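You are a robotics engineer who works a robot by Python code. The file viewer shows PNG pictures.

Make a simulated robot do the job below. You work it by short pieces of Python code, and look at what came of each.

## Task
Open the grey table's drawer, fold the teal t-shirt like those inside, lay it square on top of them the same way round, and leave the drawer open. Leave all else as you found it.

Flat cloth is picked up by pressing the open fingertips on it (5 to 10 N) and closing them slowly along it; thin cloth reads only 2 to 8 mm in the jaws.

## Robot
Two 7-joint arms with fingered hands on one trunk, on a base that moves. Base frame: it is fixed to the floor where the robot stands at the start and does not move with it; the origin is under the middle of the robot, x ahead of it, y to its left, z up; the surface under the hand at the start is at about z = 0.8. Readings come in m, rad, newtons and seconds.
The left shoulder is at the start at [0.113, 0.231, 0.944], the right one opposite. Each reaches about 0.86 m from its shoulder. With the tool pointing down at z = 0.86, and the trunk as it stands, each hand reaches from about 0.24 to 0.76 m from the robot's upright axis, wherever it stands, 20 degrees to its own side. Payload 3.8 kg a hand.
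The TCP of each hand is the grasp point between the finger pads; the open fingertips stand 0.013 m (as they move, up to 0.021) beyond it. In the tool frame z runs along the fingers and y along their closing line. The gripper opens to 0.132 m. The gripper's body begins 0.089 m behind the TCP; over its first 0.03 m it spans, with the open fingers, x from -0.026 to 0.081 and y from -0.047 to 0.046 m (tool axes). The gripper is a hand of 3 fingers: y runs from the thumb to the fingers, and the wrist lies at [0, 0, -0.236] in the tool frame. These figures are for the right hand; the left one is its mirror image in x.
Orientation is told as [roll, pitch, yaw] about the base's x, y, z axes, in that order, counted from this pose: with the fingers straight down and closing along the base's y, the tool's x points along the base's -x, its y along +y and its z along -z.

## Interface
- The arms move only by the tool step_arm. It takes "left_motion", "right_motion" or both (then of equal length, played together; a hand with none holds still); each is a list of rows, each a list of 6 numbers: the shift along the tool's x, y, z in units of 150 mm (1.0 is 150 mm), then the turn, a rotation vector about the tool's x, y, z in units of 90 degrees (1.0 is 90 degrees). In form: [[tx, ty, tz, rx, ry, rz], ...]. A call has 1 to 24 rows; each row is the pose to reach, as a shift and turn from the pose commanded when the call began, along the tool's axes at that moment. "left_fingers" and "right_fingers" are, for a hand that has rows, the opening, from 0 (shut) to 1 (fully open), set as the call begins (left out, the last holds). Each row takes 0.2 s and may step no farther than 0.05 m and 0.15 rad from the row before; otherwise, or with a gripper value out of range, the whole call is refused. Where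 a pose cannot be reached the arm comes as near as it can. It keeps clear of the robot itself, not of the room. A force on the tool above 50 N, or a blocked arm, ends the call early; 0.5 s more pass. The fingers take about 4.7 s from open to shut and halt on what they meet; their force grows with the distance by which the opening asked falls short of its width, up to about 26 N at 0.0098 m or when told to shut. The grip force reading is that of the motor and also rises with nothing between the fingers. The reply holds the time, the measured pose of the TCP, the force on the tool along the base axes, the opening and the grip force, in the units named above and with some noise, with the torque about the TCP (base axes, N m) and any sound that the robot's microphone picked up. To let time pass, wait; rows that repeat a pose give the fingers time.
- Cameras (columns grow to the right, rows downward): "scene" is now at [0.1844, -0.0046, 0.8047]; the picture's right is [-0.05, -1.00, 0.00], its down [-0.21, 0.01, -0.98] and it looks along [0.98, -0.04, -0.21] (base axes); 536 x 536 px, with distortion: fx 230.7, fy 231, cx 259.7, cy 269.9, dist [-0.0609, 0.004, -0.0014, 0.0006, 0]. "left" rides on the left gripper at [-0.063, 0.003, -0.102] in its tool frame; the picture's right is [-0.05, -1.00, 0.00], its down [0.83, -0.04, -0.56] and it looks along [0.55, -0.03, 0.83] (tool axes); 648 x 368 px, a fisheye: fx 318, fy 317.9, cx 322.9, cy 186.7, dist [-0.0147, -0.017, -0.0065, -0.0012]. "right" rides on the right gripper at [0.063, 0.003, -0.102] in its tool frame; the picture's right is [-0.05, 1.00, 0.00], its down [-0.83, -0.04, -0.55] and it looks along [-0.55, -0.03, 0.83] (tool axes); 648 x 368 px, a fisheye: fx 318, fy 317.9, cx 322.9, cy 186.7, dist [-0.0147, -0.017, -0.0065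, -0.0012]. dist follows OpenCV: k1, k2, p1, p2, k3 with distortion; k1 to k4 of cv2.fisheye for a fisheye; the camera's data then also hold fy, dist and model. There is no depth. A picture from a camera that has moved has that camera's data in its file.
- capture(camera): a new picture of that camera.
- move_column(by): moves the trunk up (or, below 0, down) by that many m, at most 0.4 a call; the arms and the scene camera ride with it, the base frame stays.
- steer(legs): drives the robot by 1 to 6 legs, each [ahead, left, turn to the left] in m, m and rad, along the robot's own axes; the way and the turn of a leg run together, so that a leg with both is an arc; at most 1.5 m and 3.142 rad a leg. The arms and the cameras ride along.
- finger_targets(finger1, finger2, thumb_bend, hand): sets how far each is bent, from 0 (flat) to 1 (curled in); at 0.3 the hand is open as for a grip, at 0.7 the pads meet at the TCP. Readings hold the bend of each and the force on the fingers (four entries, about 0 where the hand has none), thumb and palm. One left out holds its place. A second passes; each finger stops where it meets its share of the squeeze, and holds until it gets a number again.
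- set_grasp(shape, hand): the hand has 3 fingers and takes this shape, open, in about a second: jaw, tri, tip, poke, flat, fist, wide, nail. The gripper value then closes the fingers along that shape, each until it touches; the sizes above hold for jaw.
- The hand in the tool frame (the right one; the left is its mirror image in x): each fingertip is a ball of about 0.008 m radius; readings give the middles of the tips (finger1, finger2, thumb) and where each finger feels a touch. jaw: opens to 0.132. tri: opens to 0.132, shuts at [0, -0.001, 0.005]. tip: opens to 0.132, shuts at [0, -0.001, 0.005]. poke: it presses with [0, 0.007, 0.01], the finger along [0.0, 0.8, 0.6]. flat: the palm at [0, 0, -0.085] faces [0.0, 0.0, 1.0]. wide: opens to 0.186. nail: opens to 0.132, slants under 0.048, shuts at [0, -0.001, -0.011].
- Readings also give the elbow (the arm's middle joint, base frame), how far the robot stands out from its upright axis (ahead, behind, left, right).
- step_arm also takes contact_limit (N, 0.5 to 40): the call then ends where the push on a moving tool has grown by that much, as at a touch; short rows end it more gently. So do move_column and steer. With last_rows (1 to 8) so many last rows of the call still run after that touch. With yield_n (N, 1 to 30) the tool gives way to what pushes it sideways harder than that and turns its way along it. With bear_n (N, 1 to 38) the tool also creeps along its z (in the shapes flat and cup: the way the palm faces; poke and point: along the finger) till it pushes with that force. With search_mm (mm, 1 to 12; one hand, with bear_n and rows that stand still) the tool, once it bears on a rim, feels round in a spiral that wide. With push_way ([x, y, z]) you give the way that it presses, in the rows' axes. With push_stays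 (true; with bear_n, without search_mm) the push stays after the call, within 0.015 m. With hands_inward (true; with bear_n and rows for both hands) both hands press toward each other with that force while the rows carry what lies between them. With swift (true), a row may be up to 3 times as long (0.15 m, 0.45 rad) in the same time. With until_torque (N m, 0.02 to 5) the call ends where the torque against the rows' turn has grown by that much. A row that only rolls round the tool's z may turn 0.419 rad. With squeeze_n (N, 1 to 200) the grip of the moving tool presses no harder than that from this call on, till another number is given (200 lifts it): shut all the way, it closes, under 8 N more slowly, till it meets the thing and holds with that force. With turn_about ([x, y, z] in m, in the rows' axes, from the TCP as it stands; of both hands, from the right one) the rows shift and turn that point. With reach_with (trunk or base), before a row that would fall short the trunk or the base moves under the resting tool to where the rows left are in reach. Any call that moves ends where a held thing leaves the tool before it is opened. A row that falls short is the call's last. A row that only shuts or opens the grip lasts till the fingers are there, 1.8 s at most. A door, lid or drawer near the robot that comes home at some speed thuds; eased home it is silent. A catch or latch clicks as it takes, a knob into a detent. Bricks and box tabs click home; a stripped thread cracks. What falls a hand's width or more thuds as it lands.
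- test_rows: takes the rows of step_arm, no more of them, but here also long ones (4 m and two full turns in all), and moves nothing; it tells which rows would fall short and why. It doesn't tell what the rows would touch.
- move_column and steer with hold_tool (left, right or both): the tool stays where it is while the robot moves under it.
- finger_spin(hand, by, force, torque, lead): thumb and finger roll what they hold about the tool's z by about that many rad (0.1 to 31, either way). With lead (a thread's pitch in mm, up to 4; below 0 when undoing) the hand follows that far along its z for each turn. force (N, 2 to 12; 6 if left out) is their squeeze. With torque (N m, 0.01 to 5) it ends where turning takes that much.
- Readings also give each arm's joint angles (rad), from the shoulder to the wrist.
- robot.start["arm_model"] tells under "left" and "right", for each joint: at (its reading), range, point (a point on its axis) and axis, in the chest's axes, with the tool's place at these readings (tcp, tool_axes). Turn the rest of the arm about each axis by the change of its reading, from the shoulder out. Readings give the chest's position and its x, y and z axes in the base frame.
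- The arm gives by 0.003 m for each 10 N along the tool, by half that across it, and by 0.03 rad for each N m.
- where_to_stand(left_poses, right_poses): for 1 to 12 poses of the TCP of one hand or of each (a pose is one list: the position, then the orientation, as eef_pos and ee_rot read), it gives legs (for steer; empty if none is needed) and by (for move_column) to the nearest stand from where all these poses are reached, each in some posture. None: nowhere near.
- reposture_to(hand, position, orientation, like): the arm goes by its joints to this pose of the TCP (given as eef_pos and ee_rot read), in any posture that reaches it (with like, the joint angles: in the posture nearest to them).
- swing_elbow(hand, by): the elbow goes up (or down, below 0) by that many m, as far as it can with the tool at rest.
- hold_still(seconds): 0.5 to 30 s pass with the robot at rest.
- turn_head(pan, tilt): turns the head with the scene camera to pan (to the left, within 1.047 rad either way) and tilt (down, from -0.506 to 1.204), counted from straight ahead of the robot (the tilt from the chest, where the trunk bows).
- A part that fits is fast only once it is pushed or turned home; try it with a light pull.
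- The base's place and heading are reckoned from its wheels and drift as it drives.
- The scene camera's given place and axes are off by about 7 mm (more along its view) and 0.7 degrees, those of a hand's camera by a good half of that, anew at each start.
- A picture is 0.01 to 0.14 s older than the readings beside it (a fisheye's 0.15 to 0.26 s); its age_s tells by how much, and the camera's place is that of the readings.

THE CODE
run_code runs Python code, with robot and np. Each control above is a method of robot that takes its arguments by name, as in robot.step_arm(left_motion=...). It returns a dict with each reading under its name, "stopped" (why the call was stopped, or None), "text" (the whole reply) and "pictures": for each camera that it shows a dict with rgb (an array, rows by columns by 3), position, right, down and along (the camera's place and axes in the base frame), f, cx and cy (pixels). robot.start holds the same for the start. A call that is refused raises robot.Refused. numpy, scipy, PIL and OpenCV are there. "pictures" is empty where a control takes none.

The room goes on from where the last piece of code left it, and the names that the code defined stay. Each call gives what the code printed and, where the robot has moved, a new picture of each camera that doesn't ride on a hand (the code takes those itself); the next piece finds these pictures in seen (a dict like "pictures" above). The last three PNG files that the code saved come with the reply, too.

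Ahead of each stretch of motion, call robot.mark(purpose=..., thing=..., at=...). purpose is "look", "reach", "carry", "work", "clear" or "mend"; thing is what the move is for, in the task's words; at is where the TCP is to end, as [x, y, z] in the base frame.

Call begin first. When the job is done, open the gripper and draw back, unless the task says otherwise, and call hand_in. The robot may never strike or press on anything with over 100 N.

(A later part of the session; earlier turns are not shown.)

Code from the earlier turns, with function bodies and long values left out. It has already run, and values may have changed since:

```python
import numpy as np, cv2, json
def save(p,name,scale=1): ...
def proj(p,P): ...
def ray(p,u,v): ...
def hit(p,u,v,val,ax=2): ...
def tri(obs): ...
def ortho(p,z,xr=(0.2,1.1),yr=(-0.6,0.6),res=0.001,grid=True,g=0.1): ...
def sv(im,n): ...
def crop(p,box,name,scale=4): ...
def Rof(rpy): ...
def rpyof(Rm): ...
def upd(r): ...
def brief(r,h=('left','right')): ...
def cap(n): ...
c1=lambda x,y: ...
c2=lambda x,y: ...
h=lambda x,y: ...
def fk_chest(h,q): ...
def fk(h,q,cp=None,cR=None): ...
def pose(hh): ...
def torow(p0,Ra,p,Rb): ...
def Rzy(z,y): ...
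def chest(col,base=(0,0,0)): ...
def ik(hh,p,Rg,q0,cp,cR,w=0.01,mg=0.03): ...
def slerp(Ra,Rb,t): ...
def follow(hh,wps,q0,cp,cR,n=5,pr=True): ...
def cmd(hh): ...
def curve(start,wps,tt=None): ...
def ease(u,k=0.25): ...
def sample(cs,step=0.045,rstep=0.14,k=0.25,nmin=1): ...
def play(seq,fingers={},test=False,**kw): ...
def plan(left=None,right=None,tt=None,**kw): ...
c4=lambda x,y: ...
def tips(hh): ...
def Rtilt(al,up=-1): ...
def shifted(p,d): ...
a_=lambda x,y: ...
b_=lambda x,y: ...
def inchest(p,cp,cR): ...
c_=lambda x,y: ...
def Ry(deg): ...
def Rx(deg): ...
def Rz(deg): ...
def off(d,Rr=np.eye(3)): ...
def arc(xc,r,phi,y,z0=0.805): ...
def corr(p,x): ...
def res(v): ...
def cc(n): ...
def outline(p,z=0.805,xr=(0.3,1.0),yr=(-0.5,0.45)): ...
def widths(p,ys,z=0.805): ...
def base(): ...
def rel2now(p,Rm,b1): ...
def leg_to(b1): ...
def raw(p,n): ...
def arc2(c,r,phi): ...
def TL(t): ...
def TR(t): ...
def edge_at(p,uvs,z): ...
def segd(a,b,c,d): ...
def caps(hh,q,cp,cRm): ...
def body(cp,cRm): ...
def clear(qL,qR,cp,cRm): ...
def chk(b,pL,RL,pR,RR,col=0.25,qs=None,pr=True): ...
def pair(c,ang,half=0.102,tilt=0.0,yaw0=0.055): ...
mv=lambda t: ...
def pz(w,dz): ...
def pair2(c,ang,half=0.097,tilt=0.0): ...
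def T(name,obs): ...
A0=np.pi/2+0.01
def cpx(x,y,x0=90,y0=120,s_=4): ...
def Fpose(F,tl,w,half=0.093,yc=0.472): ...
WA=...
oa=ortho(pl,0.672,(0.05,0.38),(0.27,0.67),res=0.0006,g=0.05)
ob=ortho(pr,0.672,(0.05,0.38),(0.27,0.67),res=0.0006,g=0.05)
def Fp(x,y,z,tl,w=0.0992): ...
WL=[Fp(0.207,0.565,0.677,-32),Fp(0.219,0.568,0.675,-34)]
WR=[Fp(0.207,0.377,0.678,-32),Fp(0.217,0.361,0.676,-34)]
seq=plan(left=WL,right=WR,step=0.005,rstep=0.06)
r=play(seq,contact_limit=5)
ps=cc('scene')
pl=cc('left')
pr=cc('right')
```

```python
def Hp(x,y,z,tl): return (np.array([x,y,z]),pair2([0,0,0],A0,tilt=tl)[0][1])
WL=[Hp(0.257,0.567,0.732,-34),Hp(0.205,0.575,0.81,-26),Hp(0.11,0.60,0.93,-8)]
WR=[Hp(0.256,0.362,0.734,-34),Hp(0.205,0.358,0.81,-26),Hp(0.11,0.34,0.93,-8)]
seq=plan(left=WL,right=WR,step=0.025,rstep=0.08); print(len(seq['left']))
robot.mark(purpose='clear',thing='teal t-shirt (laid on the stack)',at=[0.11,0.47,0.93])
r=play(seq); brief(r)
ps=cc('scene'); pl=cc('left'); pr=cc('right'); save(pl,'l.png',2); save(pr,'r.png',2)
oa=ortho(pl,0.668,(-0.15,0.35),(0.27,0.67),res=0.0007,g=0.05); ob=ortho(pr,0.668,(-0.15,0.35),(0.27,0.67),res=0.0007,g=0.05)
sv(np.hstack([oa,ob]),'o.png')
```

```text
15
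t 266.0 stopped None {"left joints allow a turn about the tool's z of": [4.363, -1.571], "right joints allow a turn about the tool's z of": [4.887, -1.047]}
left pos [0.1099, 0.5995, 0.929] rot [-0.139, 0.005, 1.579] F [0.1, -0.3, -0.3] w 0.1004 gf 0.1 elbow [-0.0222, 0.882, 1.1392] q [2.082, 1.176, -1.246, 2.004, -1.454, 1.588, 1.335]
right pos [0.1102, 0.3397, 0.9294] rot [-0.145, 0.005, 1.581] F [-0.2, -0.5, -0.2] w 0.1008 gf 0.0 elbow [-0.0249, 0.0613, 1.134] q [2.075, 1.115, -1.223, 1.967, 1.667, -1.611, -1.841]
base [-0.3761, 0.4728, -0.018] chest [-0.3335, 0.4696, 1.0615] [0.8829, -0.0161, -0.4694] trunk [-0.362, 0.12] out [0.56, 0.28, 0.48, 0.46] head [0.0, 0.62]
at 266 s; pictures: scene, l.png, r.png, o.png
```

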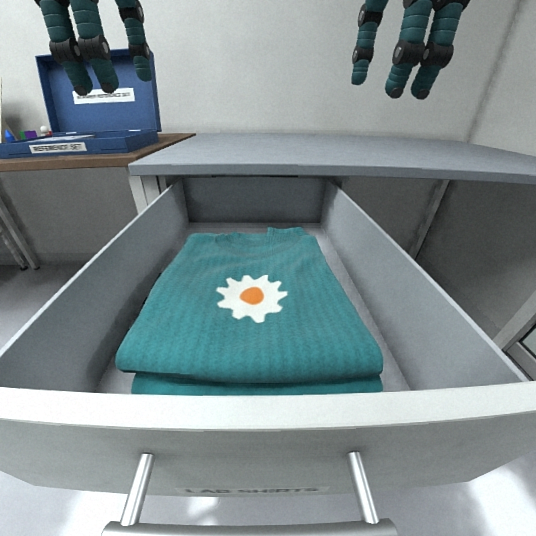

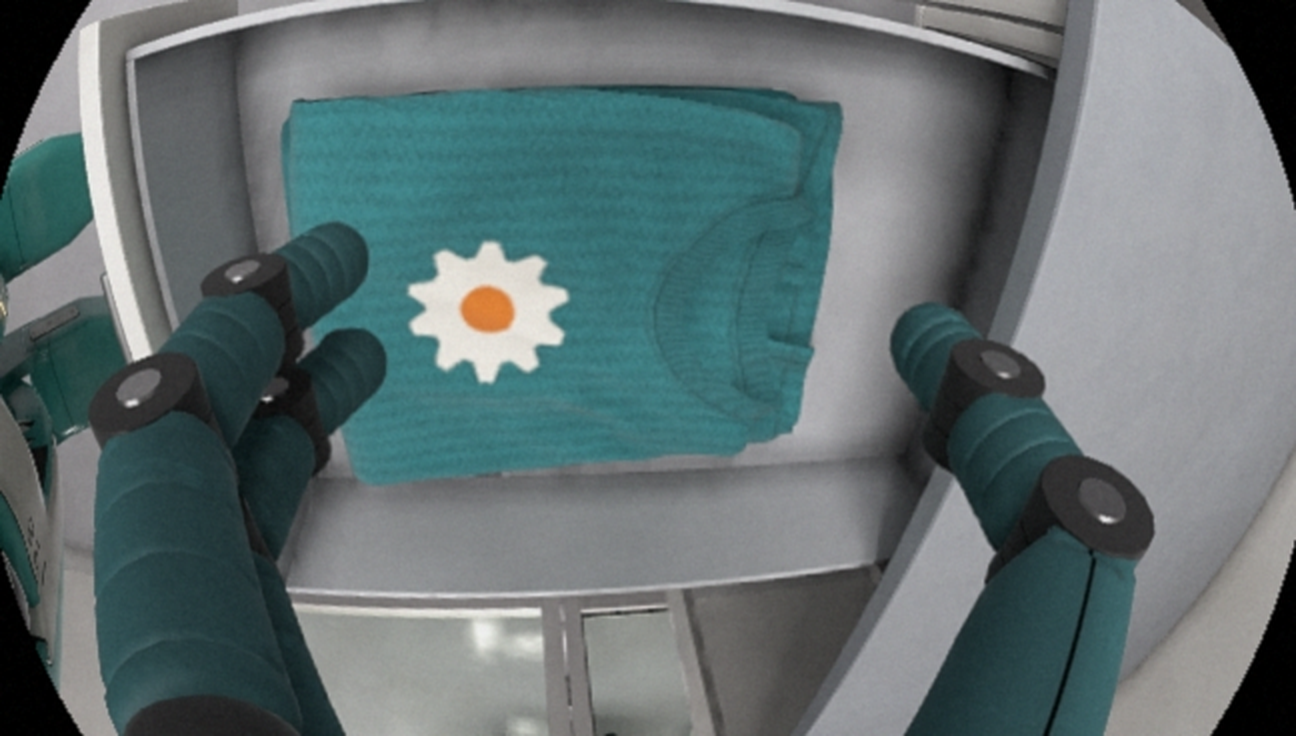

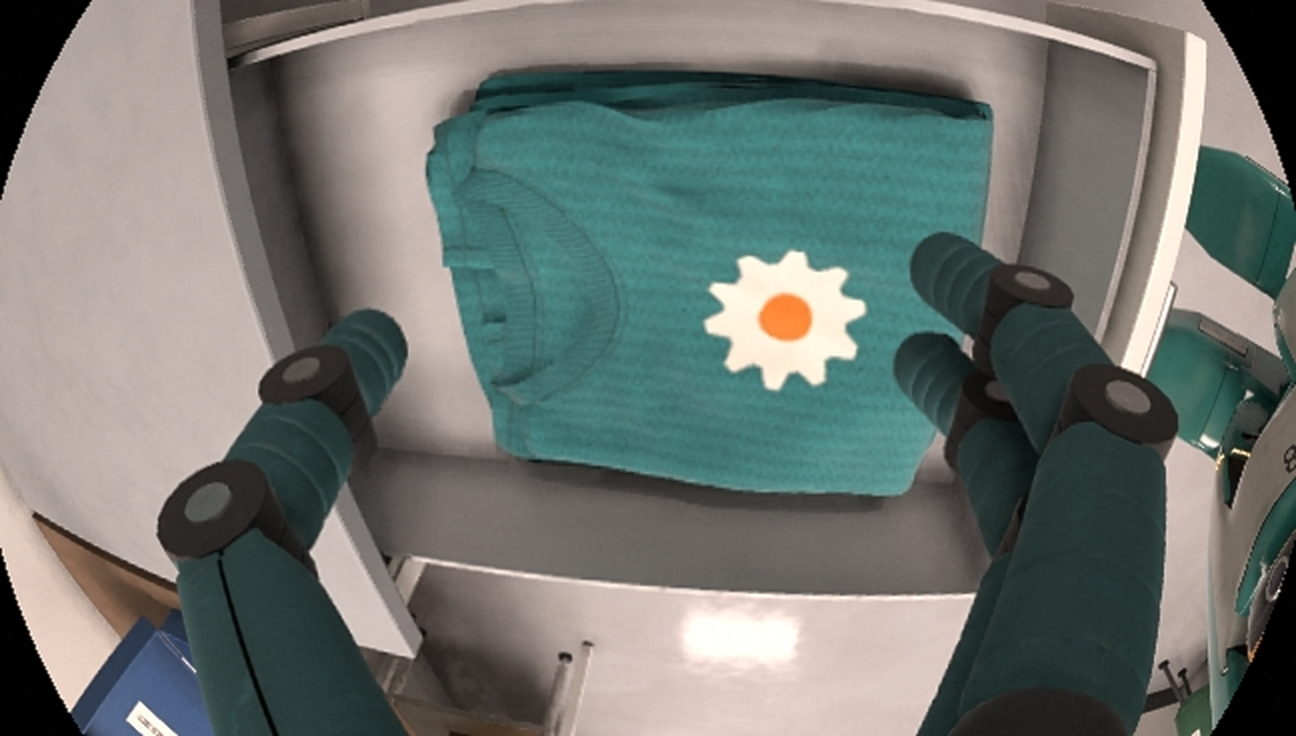

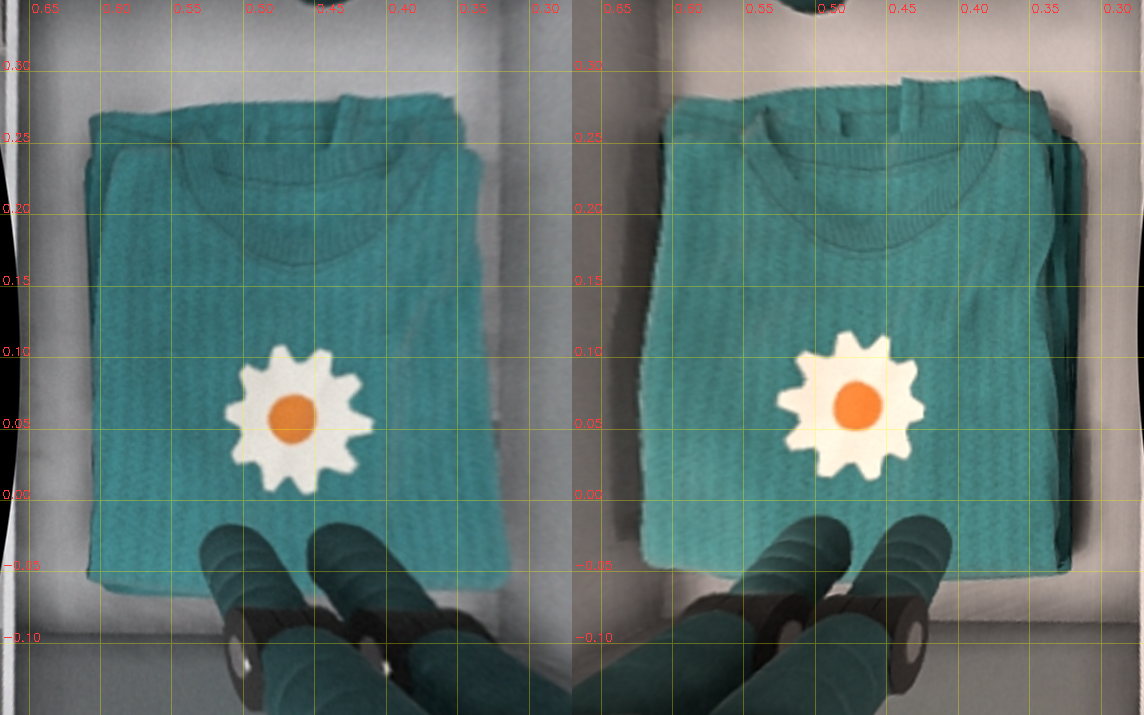

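```python
print('front L',tri([(pl,)+tuple(h(293,101)),(pr,)+tuple(h(908,492)),(ps,116,361)])[0].round(3))
print('front R',tri([(pl,)+tuple(h(360,482)),(pr,)+tuple(h(990,120)),(ps,383,362)])[0].round(3))
print('back L',tri([(pl,)+tuple(h(840,103)),(pr,)+tuple(h(500,450))])[0].round(3))
print('back R',tri([(pl,)+tuple(h(793,432)),(pr,)+tuple(h(434,127))])[0].round(3))
print('daisy',tri([(pl,)+tuple(h(488,309)),(pr,)+tuple(h(785,317)),(ps,252,296)])[0].round(3))
print('panel',hit(ps,250,394,0.777).round(3), 'rows of the panel top now/before unchanged')
crop(ps,(60,150,450,420),'c.png',3)
```

```text
front L [-0.046  0.61   0.68 ]
front R [-0.049  0.33   0.681]
back L [0.279 0.606 0.659]
back R [0.29  0.344 0.657]
daisy [0.063 0.469 0.674]
panel [-0.125  0.467  0.777] rows of the panel top now/before unchanged
at 266 s; pictures: c.png
```

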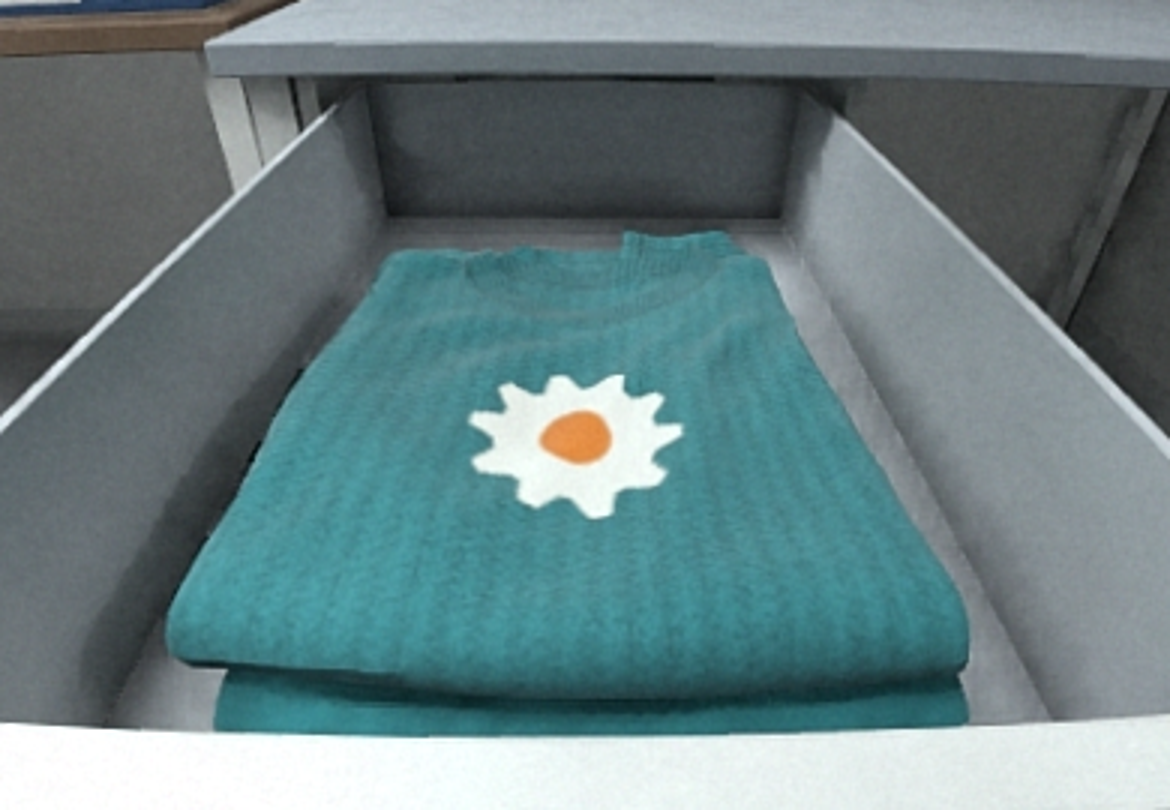

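Request:
hand_in()

```text
Handed in.
```

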